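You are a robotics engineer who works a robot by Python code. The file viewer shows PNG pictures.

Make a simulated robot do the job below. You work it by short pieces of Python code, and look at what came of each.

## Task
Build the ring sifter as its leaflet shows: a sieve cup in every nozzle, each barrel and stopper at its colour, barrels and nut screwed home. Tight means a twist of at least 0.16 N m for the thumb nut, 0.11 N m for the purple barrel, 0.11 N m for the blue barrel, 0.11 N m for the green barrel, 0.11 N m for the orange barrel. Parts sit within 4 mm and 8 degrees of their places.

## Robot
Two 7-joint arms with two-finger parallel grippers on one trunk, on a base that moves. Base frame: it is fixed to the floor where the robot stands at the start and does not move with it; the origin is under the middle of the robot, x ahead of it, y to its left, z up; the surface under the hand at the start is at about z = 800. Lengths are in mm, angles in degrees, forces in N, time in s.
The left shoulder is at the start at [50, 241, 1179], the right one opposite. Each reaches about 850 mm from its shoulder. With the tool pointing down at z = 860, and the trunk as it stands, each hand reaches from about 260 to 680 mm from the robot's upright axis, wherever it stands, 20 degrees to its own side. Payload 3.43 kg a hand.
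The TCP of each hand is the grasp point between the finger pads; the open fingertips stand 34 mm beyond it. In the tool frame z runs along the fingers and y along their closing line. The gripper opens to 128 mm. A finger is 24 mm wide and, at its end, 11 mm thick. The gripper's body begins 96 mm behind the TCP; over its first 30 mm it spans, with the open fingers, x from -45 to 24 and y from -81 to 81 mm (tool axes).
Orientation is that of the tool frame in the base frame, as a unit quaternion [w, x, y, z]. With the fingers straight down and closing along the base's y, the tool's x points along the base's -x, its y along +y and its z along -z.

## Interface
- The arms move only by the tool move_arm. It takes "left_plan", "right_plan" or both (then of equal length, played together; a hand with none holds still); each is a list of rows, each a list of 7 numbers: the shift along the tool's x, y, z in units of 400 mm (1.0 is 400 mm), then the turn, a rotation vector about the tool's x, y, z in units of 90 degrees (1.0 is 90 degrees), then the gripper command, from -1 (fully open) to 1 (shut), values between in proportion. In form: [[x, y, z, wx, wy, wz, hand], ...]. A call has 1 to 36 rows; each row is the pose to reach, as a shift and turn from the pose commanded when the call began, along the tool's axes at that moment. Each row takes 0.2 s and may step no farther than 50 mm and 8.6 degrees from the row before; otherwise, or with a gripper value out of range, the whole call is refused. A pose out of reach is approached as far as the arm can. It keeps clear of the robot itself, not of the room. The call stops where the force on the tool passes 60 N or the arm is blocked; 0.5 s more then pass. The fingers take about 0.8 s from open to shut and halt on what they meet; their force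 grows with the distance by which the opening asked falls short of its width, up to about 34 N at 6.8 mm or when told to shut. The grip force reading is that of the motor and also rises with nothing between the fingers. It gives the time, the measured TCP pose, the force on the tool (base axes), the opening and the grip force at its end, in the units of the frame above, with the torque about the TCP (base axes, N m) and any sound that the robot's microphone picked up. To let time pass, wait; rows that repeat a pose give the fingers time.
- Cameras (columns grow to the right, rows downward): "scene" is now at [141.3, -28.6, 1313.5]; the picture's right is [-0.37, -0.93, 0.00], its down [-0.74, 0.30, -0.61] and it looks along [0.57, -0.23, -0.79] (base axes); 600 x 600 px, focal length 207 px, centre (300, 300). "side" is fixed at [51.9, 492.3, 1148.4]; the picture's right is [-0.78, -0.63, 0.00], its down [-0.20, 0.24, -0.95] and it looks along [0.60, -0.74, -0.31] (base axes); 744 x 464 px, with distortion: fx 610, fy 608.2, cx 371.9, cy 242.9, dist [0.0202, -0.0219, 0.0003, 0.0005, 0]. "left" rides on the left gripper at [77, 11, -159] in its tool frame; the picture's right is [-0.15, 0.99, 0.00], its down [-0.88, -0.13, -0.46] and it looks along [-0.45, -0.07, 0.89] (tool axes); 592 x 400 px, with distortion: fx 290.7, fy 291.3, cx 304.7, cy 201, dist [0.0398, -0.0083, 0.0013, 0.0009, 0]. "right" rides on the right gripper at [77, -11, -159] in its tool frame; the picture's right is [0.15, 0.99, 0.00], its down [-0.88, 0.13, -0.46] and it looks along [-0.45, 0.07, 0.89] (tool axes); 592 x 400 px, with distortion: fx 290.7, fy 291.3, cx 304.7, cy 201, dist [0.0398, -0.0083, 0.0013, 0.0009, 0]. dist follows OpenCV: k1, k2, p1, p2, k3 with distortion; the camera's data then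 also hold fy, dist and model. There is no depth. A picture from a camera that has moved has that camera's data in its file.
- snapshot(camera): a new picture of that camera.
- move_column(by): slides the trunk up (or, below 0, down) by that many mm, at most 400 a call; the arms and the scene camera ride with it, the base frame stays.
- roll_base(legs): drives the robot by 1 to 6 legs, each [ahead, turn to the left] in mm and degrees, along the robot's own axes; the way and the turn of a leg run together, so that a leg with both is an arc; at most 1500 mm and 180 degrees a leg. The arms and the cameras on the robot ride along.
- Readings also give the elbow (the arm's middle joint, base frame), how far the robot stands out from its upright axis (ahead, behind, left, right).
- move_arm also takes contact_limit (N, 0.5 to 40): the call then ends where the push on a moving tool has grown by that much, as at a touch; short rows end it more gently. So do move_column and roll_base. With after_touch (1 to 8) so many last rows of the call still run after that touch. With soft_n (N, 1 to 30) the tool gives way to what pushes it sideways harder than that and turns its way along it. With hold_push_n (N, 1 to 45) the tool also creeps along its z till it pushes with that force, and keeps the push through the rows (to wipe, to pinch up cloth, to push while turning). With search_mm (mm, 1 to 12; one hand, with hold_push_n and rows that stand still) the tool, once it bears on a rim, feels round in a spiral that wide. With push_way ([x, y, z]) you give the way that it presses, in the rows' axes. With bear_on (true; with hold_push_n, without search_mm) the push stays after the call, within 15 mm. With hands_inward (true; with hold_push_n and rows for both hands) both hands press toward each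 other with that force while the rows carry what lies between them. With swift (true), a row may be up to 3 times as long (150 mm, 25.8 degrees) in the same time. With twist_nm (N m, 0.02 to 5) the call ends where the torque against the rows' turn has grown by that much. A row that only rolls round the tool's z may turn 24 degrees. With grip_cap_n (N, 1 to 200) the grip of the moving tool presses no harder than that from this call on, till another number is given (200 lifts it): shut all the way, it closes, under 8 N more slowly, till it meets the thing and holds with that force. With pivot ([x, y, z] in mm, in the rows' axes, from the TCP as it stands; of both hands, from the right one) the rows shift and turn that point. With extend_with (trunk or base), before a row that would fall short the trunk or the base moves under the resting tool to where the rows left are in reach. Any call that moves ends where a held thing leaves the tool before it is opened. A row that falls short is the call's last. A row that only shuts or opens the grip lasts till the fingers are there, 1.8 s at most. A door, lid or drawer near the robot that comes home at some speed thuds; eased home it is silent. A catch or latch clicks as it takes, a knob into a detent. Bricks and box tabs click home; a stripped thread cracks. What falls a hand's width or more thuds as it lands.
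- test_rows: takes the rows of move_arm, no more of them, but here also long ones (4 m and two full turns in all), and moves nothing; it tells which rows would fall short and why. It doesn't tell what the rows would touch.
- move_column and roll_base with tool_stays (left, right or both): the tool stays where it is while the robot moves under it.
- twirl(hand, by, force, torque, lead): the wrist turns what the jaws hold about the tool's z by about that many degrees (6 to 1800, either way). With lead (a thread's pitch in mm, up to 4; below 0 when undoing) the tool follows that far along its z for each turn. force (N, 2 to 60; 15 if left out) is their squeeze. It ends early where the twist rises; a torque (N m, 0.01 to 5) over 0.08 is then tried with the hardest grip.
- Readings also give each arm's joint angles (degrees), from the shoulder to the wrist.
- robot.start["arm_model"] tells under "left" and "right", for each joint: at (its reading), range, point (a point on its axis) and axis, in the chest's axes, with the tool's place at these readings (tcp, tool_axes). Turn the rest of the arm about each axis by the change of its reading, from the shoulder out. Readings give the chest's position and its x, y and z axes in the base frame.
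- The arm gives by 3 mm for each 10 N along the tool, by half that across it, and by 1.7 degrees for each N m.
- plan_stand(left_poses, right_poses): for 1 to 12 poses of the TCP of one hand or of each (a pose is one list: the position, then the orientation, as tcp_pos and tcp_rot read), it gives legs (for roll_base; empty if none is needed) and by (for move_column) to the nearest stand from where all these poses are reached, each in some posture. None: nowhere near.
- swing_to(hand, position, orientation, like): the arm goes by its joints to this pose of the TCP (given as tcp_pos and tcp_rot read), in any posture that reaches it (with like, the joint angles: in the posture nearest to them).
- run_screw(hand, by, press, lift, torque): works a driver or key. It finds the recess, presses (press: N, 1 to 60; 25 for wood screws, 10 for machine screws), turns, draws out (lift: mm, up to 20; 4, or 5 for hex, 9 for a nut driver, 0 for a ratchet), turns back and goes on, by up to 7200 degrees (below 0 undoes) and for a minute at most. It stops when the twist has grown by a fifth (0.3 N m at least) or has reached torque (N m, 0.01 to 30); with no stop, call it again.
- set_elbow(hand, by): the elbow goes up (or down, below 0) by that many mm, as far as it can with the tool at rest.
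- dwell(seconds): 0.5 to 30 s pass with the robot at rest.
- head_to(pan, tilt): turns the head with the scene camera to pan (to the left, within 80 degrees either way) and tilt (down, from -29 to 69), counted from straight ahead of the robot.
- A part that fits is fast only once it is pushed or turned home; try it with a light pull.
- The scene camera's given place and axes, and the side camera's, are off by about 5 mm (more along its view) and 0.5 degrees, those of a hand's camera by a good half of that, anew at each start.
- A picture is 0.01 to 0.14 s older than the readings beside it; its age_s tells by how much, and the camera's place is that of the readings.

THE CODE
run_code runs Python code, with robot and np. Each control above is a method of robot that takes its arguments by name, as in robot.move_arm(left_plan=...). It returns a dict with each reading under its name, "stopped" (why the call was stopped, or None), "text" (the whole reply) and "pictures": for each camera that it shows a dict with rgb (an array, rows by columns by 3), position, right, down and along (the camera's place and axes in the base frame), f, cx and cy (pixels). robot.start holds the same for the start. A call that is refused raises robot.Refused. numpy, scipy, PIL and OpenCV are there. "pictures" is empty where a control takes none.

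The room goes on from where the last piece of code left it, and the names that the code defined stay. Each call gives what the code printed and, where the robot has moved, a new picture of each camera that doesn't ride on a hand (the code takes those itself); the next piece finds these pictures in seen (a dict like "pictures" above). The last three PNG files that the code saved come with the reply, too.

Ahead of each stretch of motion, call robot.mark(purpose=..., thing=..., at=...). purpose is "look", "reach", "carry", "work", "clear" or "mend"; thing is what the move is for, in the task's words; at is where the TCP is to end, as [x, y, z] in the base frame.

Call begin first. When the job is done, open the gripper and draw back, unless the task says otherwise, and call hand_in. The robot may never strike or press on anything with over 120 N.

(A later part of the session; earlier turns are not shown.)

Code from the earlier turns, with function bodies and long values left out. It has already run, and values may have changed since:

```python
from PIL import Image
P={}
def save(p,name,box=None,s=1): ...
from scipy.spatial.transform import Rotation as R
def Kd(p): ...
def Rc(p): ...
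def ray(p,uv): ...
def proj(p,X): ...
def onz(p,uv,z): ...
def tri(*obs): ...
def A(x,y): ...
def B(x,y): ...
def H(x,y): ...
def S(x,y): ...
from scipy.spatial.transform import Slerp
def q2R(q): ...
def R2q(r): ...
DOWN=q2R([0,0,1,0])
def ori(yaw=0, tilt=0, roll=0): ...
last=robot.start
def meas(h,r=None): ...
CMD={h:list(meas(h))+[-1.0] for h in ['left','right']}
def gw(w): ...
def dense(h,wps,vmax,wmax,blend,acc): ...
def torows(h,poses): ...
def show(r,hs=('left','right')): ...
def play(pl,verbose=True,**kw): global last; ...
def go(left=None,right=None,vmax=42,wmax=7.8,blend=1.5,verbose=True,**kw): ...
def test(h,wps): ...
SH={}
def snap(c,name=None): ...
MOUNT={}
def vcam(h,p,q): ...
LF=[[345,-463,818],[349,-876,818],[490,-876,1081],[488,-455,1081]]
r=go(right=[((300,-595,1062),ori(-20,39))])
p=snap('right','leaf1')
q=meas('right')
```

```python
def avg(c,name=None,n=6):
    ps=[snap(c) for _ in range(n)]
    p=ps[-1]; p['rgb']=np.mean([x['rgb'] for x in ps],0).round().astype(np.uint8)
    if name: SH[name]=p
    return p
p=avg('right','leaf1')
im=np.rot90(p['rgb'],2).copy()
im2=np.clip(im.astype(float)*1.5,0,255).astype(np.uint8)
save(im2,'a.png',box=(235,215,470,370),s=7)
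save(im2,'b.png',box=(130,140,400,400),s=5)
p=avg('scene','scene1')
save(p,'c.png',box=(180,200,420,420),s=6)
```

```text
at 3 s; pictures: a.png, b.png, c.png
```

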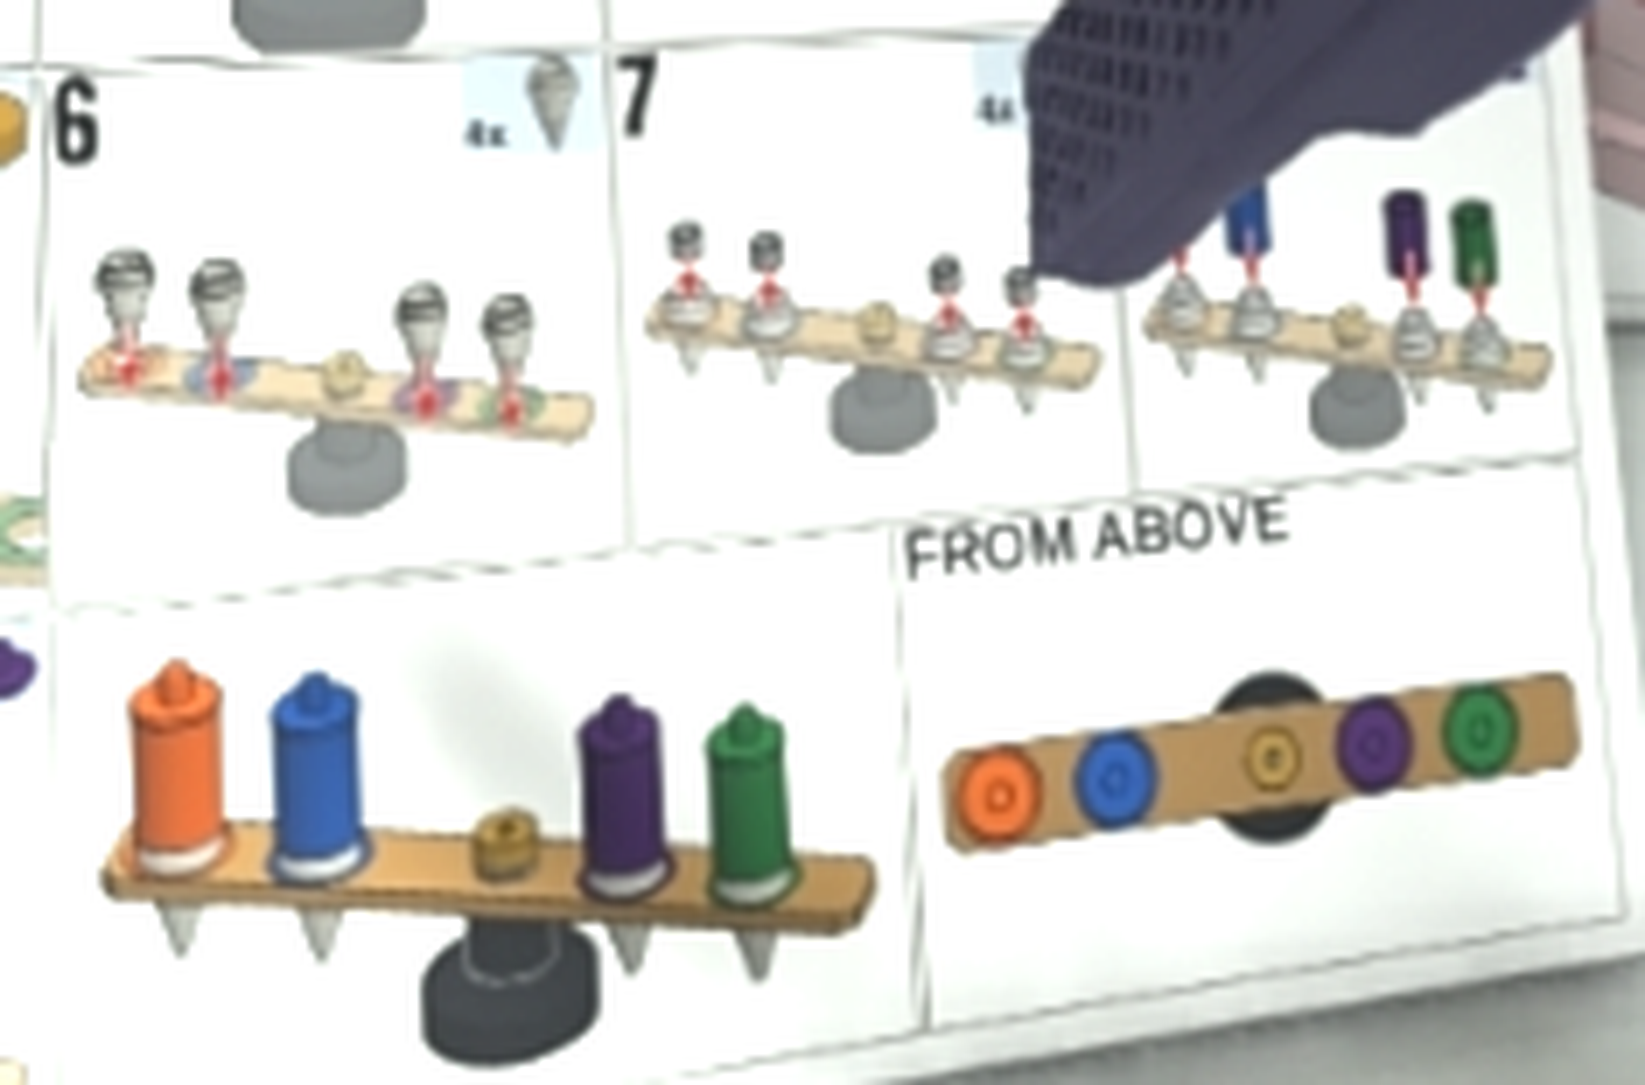

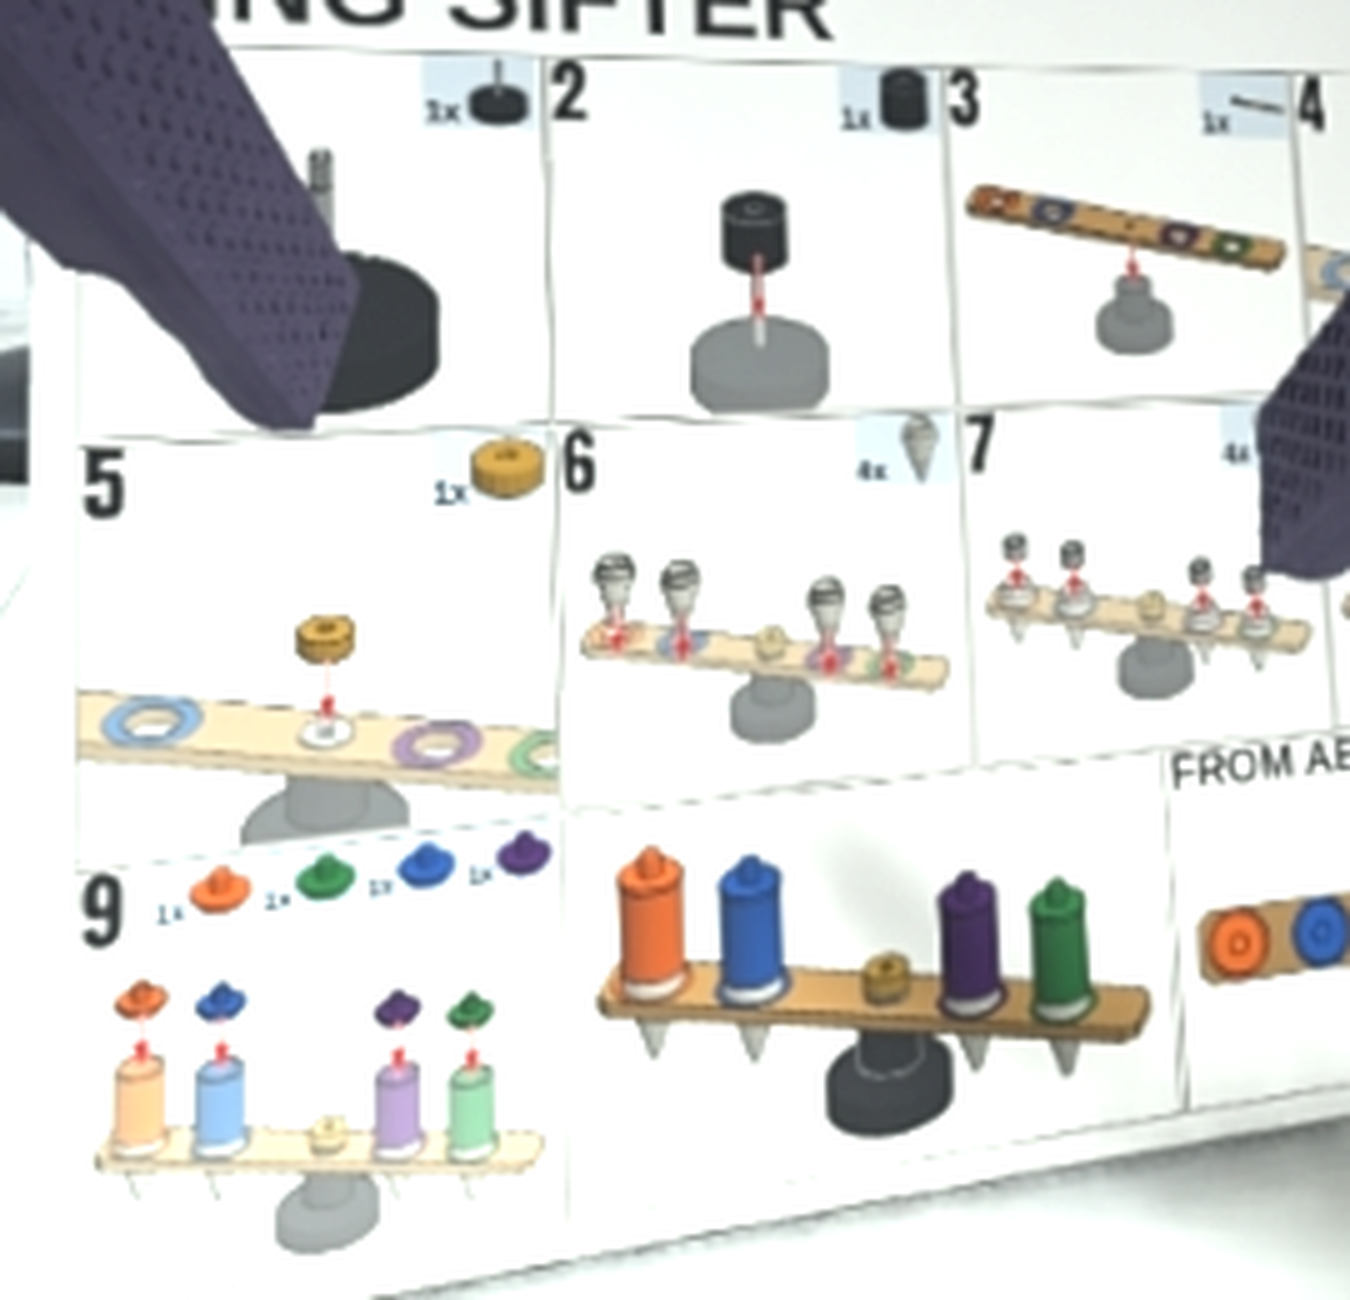

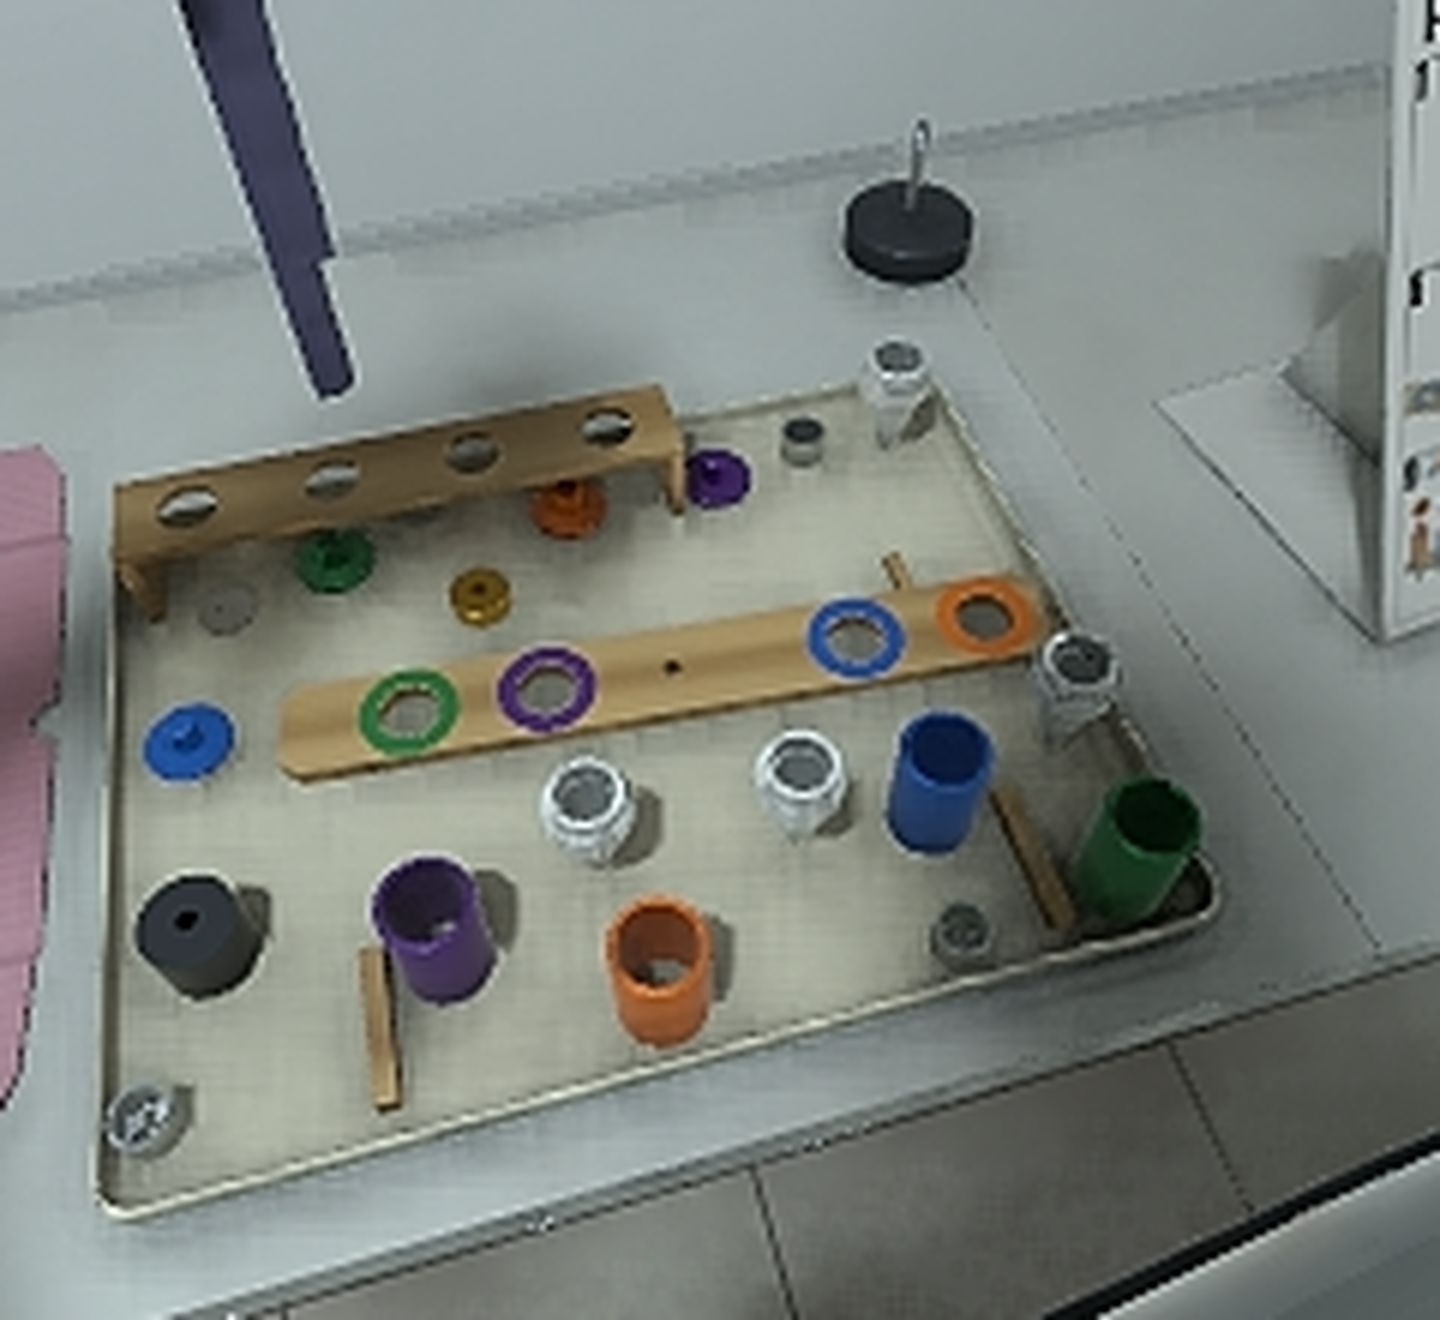

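```python
p=avg('left','left1'); avg('side','side1')
print(p['position'],SH['left0']['position'],SH['scene1']['position'],SH['scene1']['along'],SH['scene0']['along'],last['chest position'],last['chest axes'],last['robot x, y, heading'],last['stands out'])
print(last['left_tcp_pos'],last['left_tcp_rot'])
from PIL import ImageDraw
def zoom(p,name,box,s,gain=1.0,marks=None,grid=10,rot=False):
    im=np.clip(p['rgb'].astype(float)*gain,0,255).astype(np.uint8)
    x0,y0,x1,y1=box
    I=Image.fromarray(im).crop(box).resize((int((x1-x0)*s),int((y1-y0)*s)),Image.BICUBIC)
    d=ImageDraw.Draw(I)
    if grid:
        for x in range((x0//grid+1)*grid,x1,grid):
            X=(x-x0+.5)*s; d.line([X,0,X,6],fill='yellow')
            if x%(2*grid)==0: d.text((X-8,8),str(x),fill='yellow')
        for y in range((y0//grid+1)*grid,y1,grid):
            Y=(y-y0+.5)*s; d.line([0,Y,6,Y],fill='yellow')
            if y%(2*grid)==0: d.text((8,Y-5),str(y),fill='yellow')
    for m in (marks or []):
        m=np.atleast_2d(m)
        for u,v in m:
            X,Y=(u-x0+.5)*s,(v-y0+.5)*s
            if len(m)==1: d.line([X-5,Y,X+5,Y],fill='red'); d.line([X,Y-5,X,Y+5],fill='red')
            else: d.ellipse([X-1,Y-1,X+1,Y+1],fill='red')
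    I.save(name)
zoom(SH['left1'],'a.png',(0,0,400,260),4)
zoom(SH['right0'],'b.png',(190,50,540,310),4.5,1.2)
zoom(SH['side1'],'c.png',(270,90,470,270),7,1.2)
```

```text
[ 362.8   49.8 1258.1] [ 362.8   49.7 1258.1] [ 141.2  -28.6 1316.6] [ 0.6 -0.2 -0.8] [ 0.6 -0.2 -0.8] [-0.6, 0.9, 1181.6] [[1.0, 0.0, 0.0], [0.0, 1.0, -0.0001], [0.0, 0.0001, 1.0]] [-1.5, -1.8, 0.2] [484.0, 280.0, 372.0, 678.0]
[438.6, 37.6, 1099.2] [0.0, 0.0, 1.0, 0.0]
at 3 s; pictures: a.png, b.png, c.png
```

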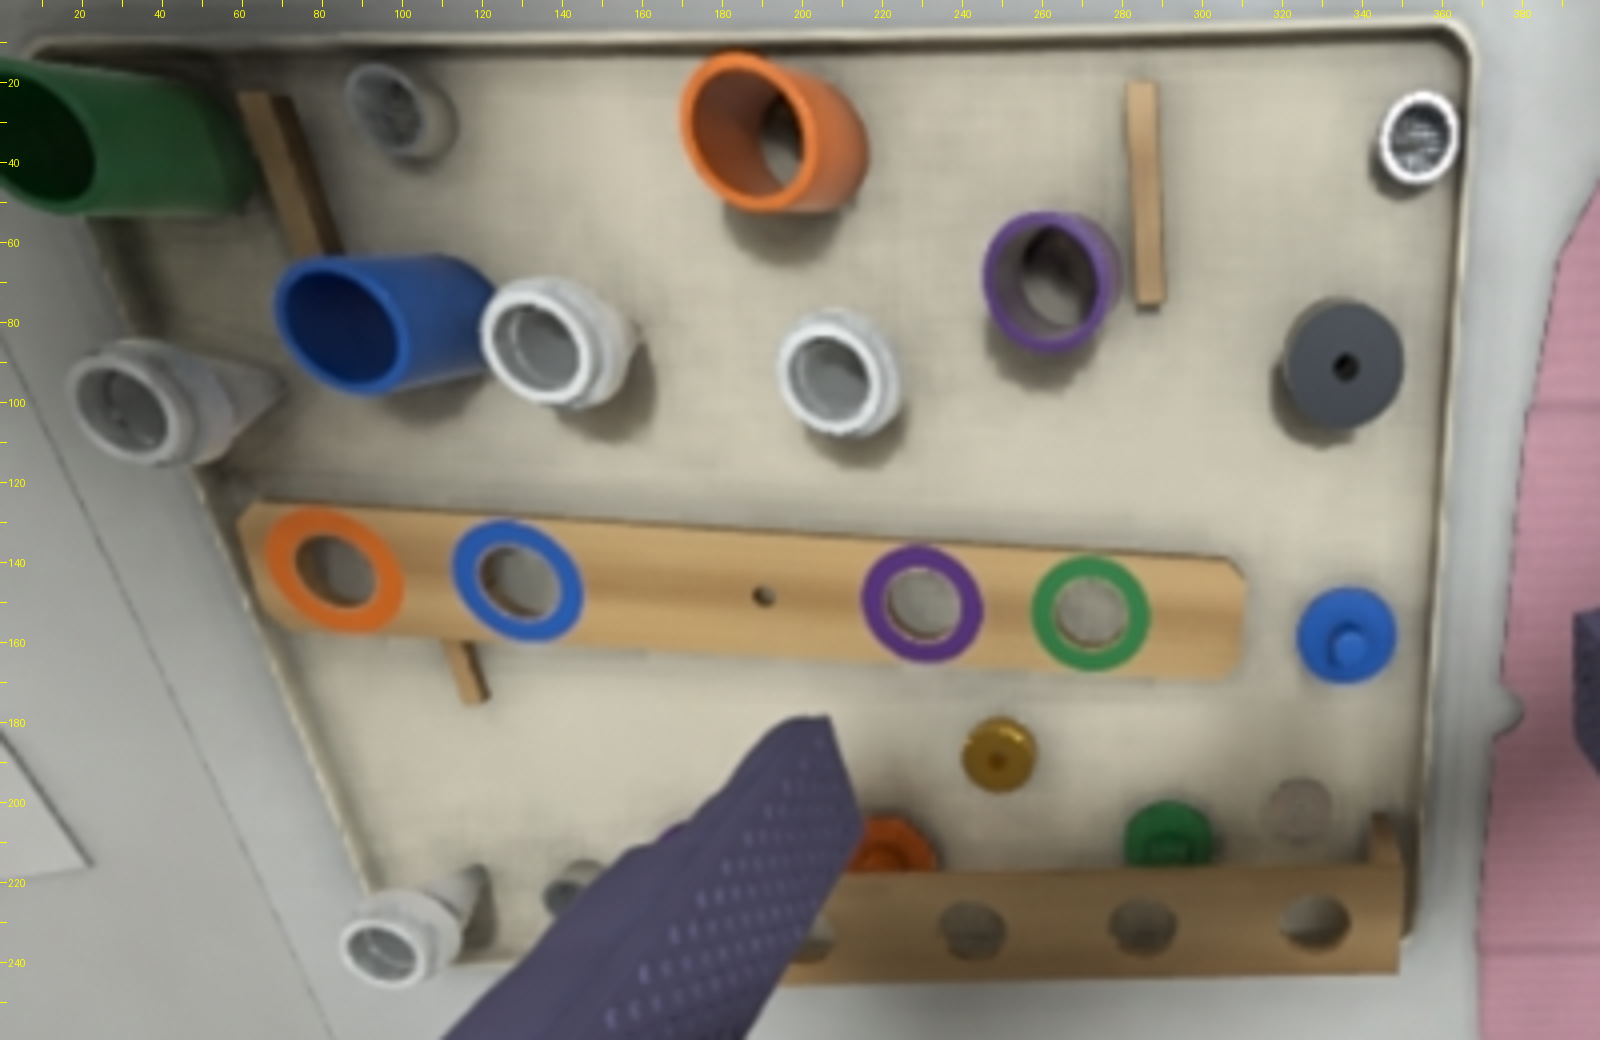

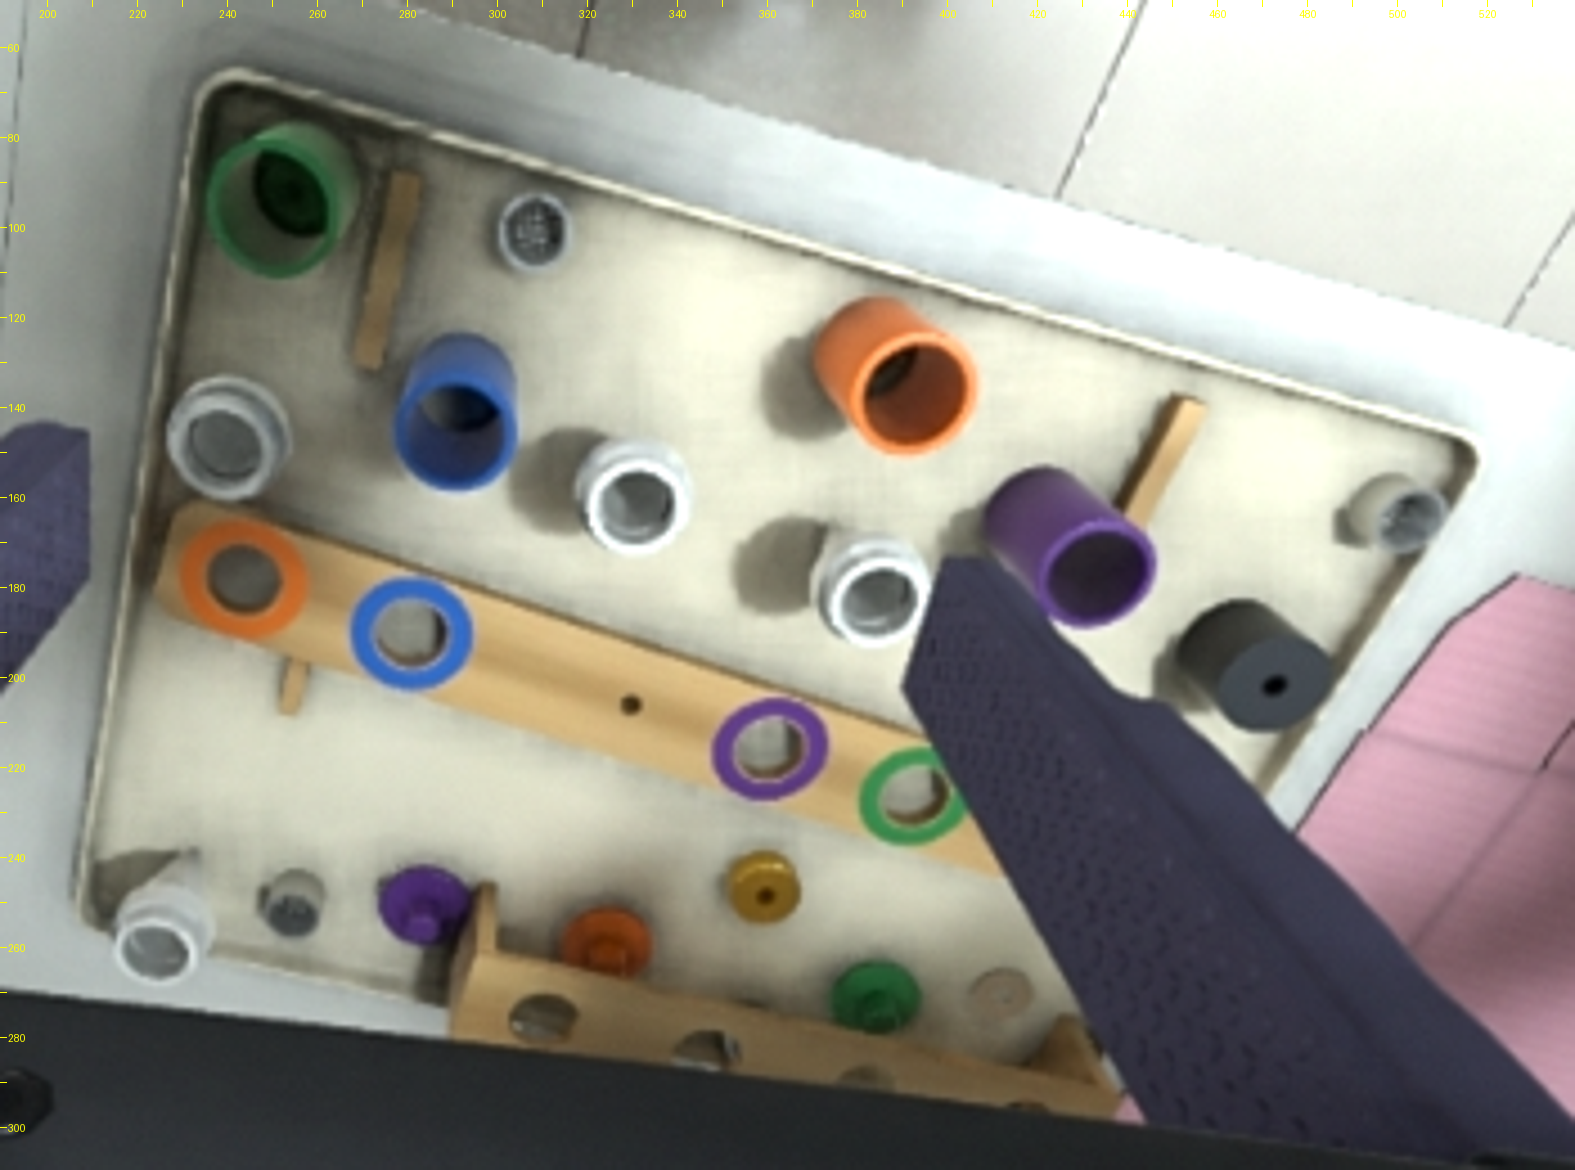

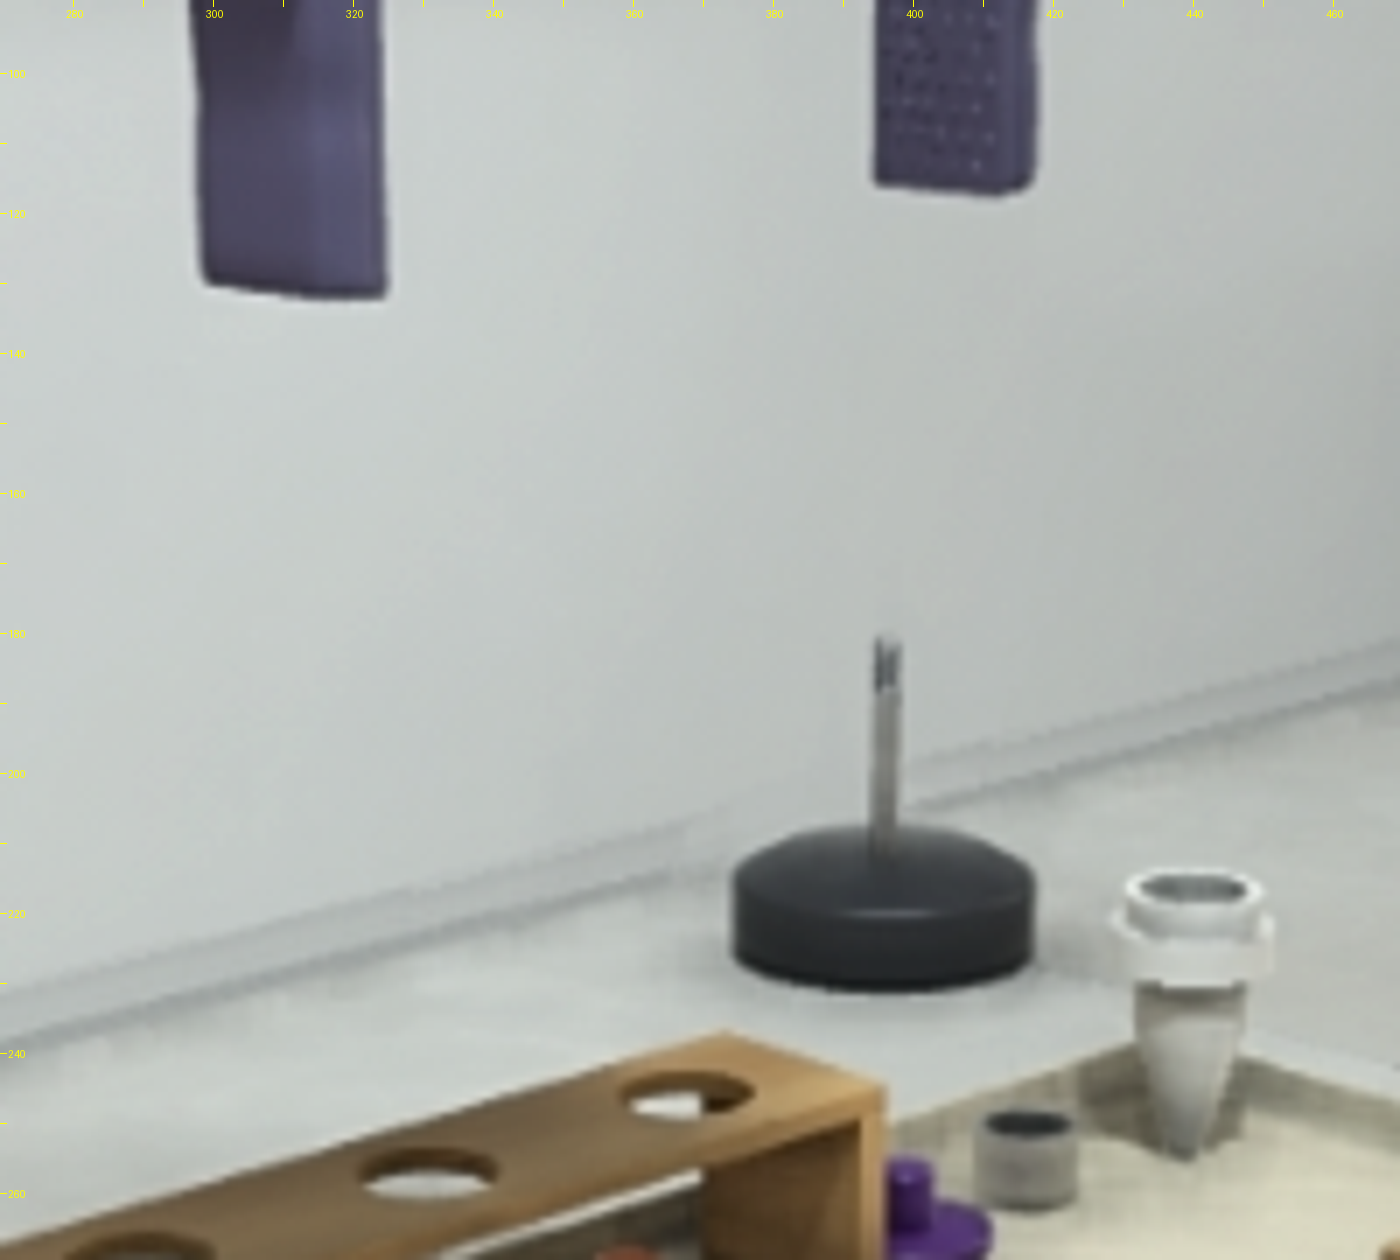

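```python
from scipy.optimize import least_squares
OBS=[]  # shot, point, u, v, sigma
def Z(box,s): return lambda x,y:(box[0]+x/s-.5,box[1]+y/s-.5)
def add(shot,f,d,sig=0.5):
    for k,v in d.items(): OBS.append((shot,k,*f(*v[:2]),v[2] if len(v)>2 else sig))
add('left1',Z((0,0),4),dict(spacer=(1346,367),barhole=(764,596),bg=(1091,613),bp=(922,603),bb=(518,580),bo=(335,570),nut=(997,760),washer=(1300,811,1),purple=(1047,283),orange=(750,132),blue=(343,325),noz1=(831,377),noz2=(537,341),noz3=(123,408),noz4=(381,951),cupA=(1419,138),cupB=(386,108),sblue=(1350,648),r1=(1315,923),r2=(1143,927),r3=(972,932),rackc=(1399,974,1),lstand=(93,864,1)))
add('right0',Z((190,50),4.5),dict(spacer=(1274,684),barhole=(631,704),bg=(914,795,1),bp=(770,748),bb=(412,632),bo=(244,578),nut=(765,895),washer=(1002,994,1),purple=(1098,578),orange=(917,393),blue=(456,437),green=(271,207),noz1=(874,600),noz2=(632,506),noz3=(224,448),noz4=(155,947),cupA=(1413,518),cupB=(534,232),cupC=(294,916),spurple=(423,920,1),r4=(543,1017),r3x=(705,1050,1)))
add('side1',A,dict(spacer=(777,905),barhole=(1151,606),bg=(816,733),bp=(998,664),nut=(784,610),washer=(362,749),cupA=(913,1135),sblue=(483,795),r1=(287,559),r2=(495,495),r3=(680,439),r4=(846,388),cupD=(559,551),sgreen=(505,604),sorange=(808,496),spurple=(989,435),rackc=(128,569,1),cupC=(1064,409)))
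add('side1',B,dict(bb=(366,530),purple=(174,716),orange=(523,667),blue=(642,480),green=(924,468),noz1=(273,575),noz2=(504,500),noz3=(702,382),noz4=(182,256),cupB=(802,680),lstand=(455,342,1),LL=(935,432,1)))
add('side1',Z((270,90),7),dict(pintop=(888,637),footc=(884,852,1)))
add('scene1',Z((180,200),6),dict(spacer=(186,918),barhole=(672,666),bg=(410,711),bp=(547,688),bb=(856,638),bo=(985,616),nut=(478,589),washer=(228,608),purple=(427,903),orange=(658,945),blue=(946,749),green=(1157,814),noz1=(586,793),noz2=(801,764),noz3=(1079,661),noz4=(897,358),cupA=(141,1120),cupB=(965,927),cupC=(803,432),sblue=(186,733),r1=(187,507),r2=(332,480),r3=(471,453),r4=(607,426),pintop=(922,123,1),footc=(911,205,1),lstand=(1157,404,1),LL=(1388,643,1),rackc=(114,486,1),spurple=(717,460,1),sorange=(569,490,1),sgreen=(332,540,1)))
LF3=lambda x,y:(591-(x/3-.5),399-(y/3-.5))
add('leaf1',LF3,dict(noz4=(101,738,1)))
OBS=[o for o in OBS if o[1]!='r3x']
TOBS=[] # shot, hand, tcp pose, point in tool frame, u,v,sigma
def tadd(shot,pose,f,lst,sig=1.0):
    for X,uv in lst: TOBS.append((shot,pose[0]+pose[1].apply(X),*f(*uv),sig))
pl=meas('left')
tadd('side1',pl,Z((270,90),7),[((-12,-64,34),(874,186)),((12,-64,34),(1003,196)),((-12,75,34),(204,287)),((12,64,34),(387,299))],1.5)
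tadd('left1',pl,H,[((12,-64,34),(415,358)),((-12,-64,34),(431,408)),((12,64,34),(788,306)),((-12,64,34),(787,367))],1.5)
tadd('right0',P['right']['tcp'],H,[((12,-64,34),(419,290)),((-12,-64,34),(419,357)),((12,64,34),(798,348)),((-12,64,34),(781,404))],1.5)
for s,X,u,v,_ in TOBS: print(s,proj(SH[s],X)[0]-[u,v])
CAMS=['scene','side','left','right']
COR={c:np.zeros(6) for c in CAMS}
def corr(p,c=None,ex=None):
    c=COR[p['cam']] if c is None else c
    if ex is not None: c=c+ex
    M=Rc(p); o=dict(p); o['position']=np.array(p['position'])+M.T@c[:3]
    M2=R.from_rotvec(c[3:],degrees=True).as_matrix()@M
    o['right'],o['down'],o['along']=M2; return o
PTS={}; EX={}; PRI=[]
def BA(verbose=True):
    cnt={}
    for o in OBS: cnt.setdefault(o[1],[]).append(o)
    names=[k for k,v in cnt.items() if len(v)>1]
    shots=sorted({o[0] for o in OBS if o[1] in names}|{o[0] for o in TOBS})
    X0=[PTS[k] if k in PTS else tri(*[(corr(SH[o[0]]),o[2:4]) for o in cnt[k]])[0] for k in names]
    ix={k:i for i,k in enumerate(names)}
    so={s:[o for o in OBS if o[0]==s and o[1] in ix] for s in shots}
    st={s:[o for o in TOBS if o[0]==s] for s in shots}
    sg={'scene':[4,4,8,.5,.5,.5],'side':[4,4,8,.5,.5,.5],'left':[2.5,2.5,4,.3,.3,.3],'right':[2.5,2.5,4,.3,.3,.3]}
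    ns=len(shots)
    def f(x,det=False):
        C=dict(zip(CAMS,x[:24].reshape(4,6)));E=x[24:24+6*ns].reshape(-1,6);X=x[24+6*ns:].reshape(-1,3)
        res=[C[c]/sg[c] for c in CAMS]+[(E/[.5,.5,.5,.08,.08,.08]).ravel()];D=[]
        for s,e in zip(shots,E):
            p=corr(SH[s],C[SH[s]['cam']],e)
            oo=so[s]+st[s]
            Y=np.array([X[ix[o[1]]] for o in so[s]]+[o[1] for o in st[s]])
            d=proj(p,Y)-np.array([o[2:4] for o in oo])
            res.append((d/np.array([o[4] for o in oo])[:,None]).ravel())
            if det: D+=[(s,o[1] if isinstance(o[1],str) else 'tool',dd) for o,dd in zip(oo,d)]
        for fn in PRI: res.append(np.atleast_1d(fn(lambda k:X[ix[k]])))
        return D if det else np.concatenate(res)
    x0=np.r_[np.concatenate([COR[c] for c in CAMS]),np.zeros(6*ns),np.ravel(X0)]
    s=least_squares(f,x0,loss='soft_l1',f_scale=2,x_scale='jac',max_nfev=30)
    for c,v in zip(CAMS,s.x[:24].reshape(4,6)): COR[c]=v
    for k,v in zip(shots,s.x[24:24+6*ns].reshape(-1,6)): EX[k]=v
    for k,v in zip(names,s.x[24+6*ns:].reshape(-1,3)): PTS[k]=v
    D=f(s.x,True)
    if verbose:
        print({c:np.round(v,2).tolist() for c,v in COR.items()})
        print('rms',np.sqrt(np.mean([d@d for _,_,d in D])),[(a,b,d) for a,b,d in D if np.linalg.norm(d)>1.2])
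PRI.append(lambda g:[(g('purple')[2]-g(k)[2])/0.5 for k in('orange','blue','green')]+[(g('noz1')[2]-g(k)[2])/0.5 for k in('noz2','noz3','noz4')]+[(g('cupA')[2]-g(k)[2])/0.5 for k in('cupB','cupC')]+[(g('r1')[2]-g(k)[2])/.5 for k in('r2','r3','r4')])
BA()
for k,v in PTS.items(): print(k,v)
```

```text
side1 [-6.4  8.2]
side1 [-6.5  8.7]
side1 [-5.8  9.3]
side1 [-3.9  8.8]
left1 [ 4.1 -8.5]
left1 [ 5.6 -3.4]
left1 [ 1.2 -8.4]
left1 [ 1.9 -6.2]
right0 [6.7 2.3]
right0 [6.4 1.1]
right0 [-0.4 -1. ]
right0 [-1.3  0.8]
{'scene': [3.39, 0.27, 10.38, 0.12, -0.32, -0.44], 'side': [-0.97, 4.34, 3.04, 0.35, 0.42, 0.12], 'left': [1.04, -3.64, 0.45, -0.18, -0.25, 0.13], 'right': [2.5, -0.6, 4.7, 0.19, 0.09, 0.18]}
rms 0.6984876462032222 [('left1', 'tool', array([ 0.9, -2.5])), ('left1', 'tool', array([2.4, 2.5])), ('left1', 'tool', array([-1.7, -1.6])), ('right0', 'tool', array([1.7, 0.3])), ('right0', 'tool', array([ 1.7, -0. ])), ('right0', 'tool', array([-0.6, -1.7])), ('right0', 'tool', array([-1.8,  0.8])), ('scene1', 'sblue', array([-1.1, -1.2])), ('side1', 'tool', array([ 1.7, -0.8]))]
spacer [412.2  87.6 836.9]
barhole [ 465.1 -139.9  818.5]
bg [490.7 -17.6 814.9]
bp [477.  -81.2 816.9]
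bb [ 446.3 -227.9  820.2]
bo [ 433.2 -291.6  821.7]
nut [545.4 -67.2 819.3]
washer [593.4  53.9 805.3]
purple [371.7  -3.6 861.7]
orange [321.2 -80.3 861.8]
blue [ 355.  -220.7  861.6]
noz1 [388.7 -75.4 869.2]
noz2 [ 367.5 -160.7  869.3]
noz3 [ 368.5 -292.3  869.3]
noz4 [ 570.5 -309.1  869. ]
cupA [348.7 118.7 821. ]
cupB [ 296.8 -204.5  821. ]
sblue [514.7  80.5 827.2]
r1 [620.   54.  854.7]
r2 [611.7 -15.7 854.7]
r3 [603.5 -85.2 854.7]
rackc [649.1  85.5 854.4]
lstand [ 545.6 -473.1  800.2]
green [ 295.9 -283.1  861.5]
cupC [ 584.2 -262.5  821. ]
spurple [ 575.8 -207.8  827.8]
r4 [ 594.5 -154.6  854.7]
sgreen [598.8  -6.  827. ]
sorange [ 588.  -127.9  826.6]
LL [ 354.3 -478.7  804.1]
pintop [ 735.3 -408.1  887.5]
footc [ 738.2 -411.   826.3]
at 3 s; pictures: none, as the robot has not moved
```

```python
def cam(s):
    return corr(SH[s],None,EX.get(s))
sd=cam('side1'); sc=cam('scene1'); lf=cam('left1'); rt=cam('right0')
print('cupD',onz(sd,A(559,551),821))
for n,uv in dict(rackFL=(128,569),rackNL=(229,627),rackNR=(973,385),rackFR=(872,348)).items(): print(n,onz(sd,A(*uv),854.7))
for n,uv in dict(legNLo=(235,797),legNLi=(259,790),legNRi=(957,529),legNRo=(972,524),legFRi=(858,497)).items(): print(n,onz(sd,A(*uv),803.7))
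L4=Z((0,0),4)
for n,uv,z in [('stick1a',(1141,84),813),('stick1b',(1151,303),813),('stick2a',(254,94),813),('stick3',(477,700),813),('trayNL',(1470,25),814),('trayNR',(28,48),814),('trayFL',(1410,940),814),('barL1',(1243,580),813.5),('barL2',(1228,558),813.5),('barL3',(1226,679),813.5),('barR1',(238,522),822),('barR2',(252,503),822),('barR3',(285,629),822)]:
    print(n,onz(lf,L4(*uv),z))
R4=Z((190,50),4.5)
for n,uv,z in [('stick2a',(405,173),813),('stick2b',(368,368),813),('trayNR',(212,72),814),('trayFR',(76,920),814),('trayNL',(1485,440),814),('edge1',(520,10),800),('edge2',(1570,345),800)]:
    print(n,onz(rt,R4(*uv),z))
C7=Z((270,90),7)
for uv in [(0,1050),(680,872),(1400,675)]: print('back',onz(sd,C7(*uv),800))
# foot
a=onz(sd,C7(733,945),800);b=onz(sd,C7(1036,945),800);print('foot',a,b,np.linalg.norm(a-b),onz(sd,C7(884,992),800))
# trunk
for uv in [(667,370),(690,230),(682,120)]:
    o,v=ray(sd,uv); n=np.array([v[1],-v[0]])/np.hypot(*v[:2]); t=-(o[:2]@v[:2])/(v[:2]@v[:2]); print('trunk',o[:2]@n,o+v*t)
def circ(c,r,n=40):
    a=np.linspace(0,2*np.pi,n,endpoint=False); return np.array(c)+r*np.c_[np.cos(a),np.sin(a),0*a]
def at(k,z): return np.r_[PTS[k][:2],z]
PTS['cupD']=onz(sd,A(559,551),821)
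def marks(p):
    L=[('spacer',837,21),('spacer',803.7,21),('purple',861.7,19),('purple',803.7,19),('orange',861.7,19),('orange',803.7,19),('nut',819.3,14),('nut',803.7,14),('washer',805.3,14),('cupA',821,11.5),('cupA',803.7,11.5),('sblue',813,19),('sblue',827,6),('noz1',869.2,15.5),('noz1',860,19),('noz1',850,19),('noz1',803.7,3),('bg',815,13),('bg',815,22)]
    return [proj(p,circ(at(k,z),r,24)) for k,z,r in L]
zoom(sd,'a.png',(230,260,550,450),5,1.2,marks(sd))
```

```text
cupD [626.3 -54.4 821. ]
rackFL [647.7  86.  854.7]
rackNL [595.2  93.2 854.7]
rackNR [ 564.6 -183.3  854.7]
rackFR [ 614.7 -192.6  854.7]
legNLo [600.   92.2 803.7]
legNLi [598.3  85.6 803.7]
legNRi [ 568.9 -181.2  803.7]
legNRo [ 567.7 -187.9  803.7]
legFRi [ 613.  -183.   803.7]
stick1a [321.1  31.8 813. ]
stick1b [384.6  24.2 813. ]
stick2a [ 286.9 -248.6  813. ]
stick3 [ 492.3 -269.   813. ]
trayNL [320.8 136.9 814. ]
trayNR [ 267.  -309.9  814. ]
trayFL [661.1  95.8 814. ]
barL1 [486.2  43.  813.5]
barL2 [476.9  38.5 813.5]
barL3 [525.6  30.9 813.5]
barR1 [ 412.  -316.9  822. ]
barR2 [ 406.2 -308.5  822. ]
barR3 [ 452.3 -320.7  822. ]
stick2a [ 286.5 -248.3  813. ]
stick2b [ 351.2 -254.3  813. ]
trayNR [ 266.3 -311.1  814. ]
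trayFR [ 606.5 -355.3  814. ]
trayNL [319.5 135.3 814. ]
edge1 [ 235.1 -218.3  800. ]
edge2 [286.4 158.  800. ]
back [ 854.8 -192.3  800. ]
back [ 827.3 -430.3  800. ]
back [ 794.4 -781.2  800. ]
foot [ 768.6 -383.1  800. ] [ 703.9 -436.3  800. ] 83.72636807172995 [ 710.1 -375.2  800. ]
trunk -145.10920479017128 [142.5  27.3 899.9]
trunk -145.9886957050504 [ 143.3   27.7 1012.9]
trunk -162.17519102312474 [ 158.1   36.2 1090. ]
at 3 s; pictures: a.png
```

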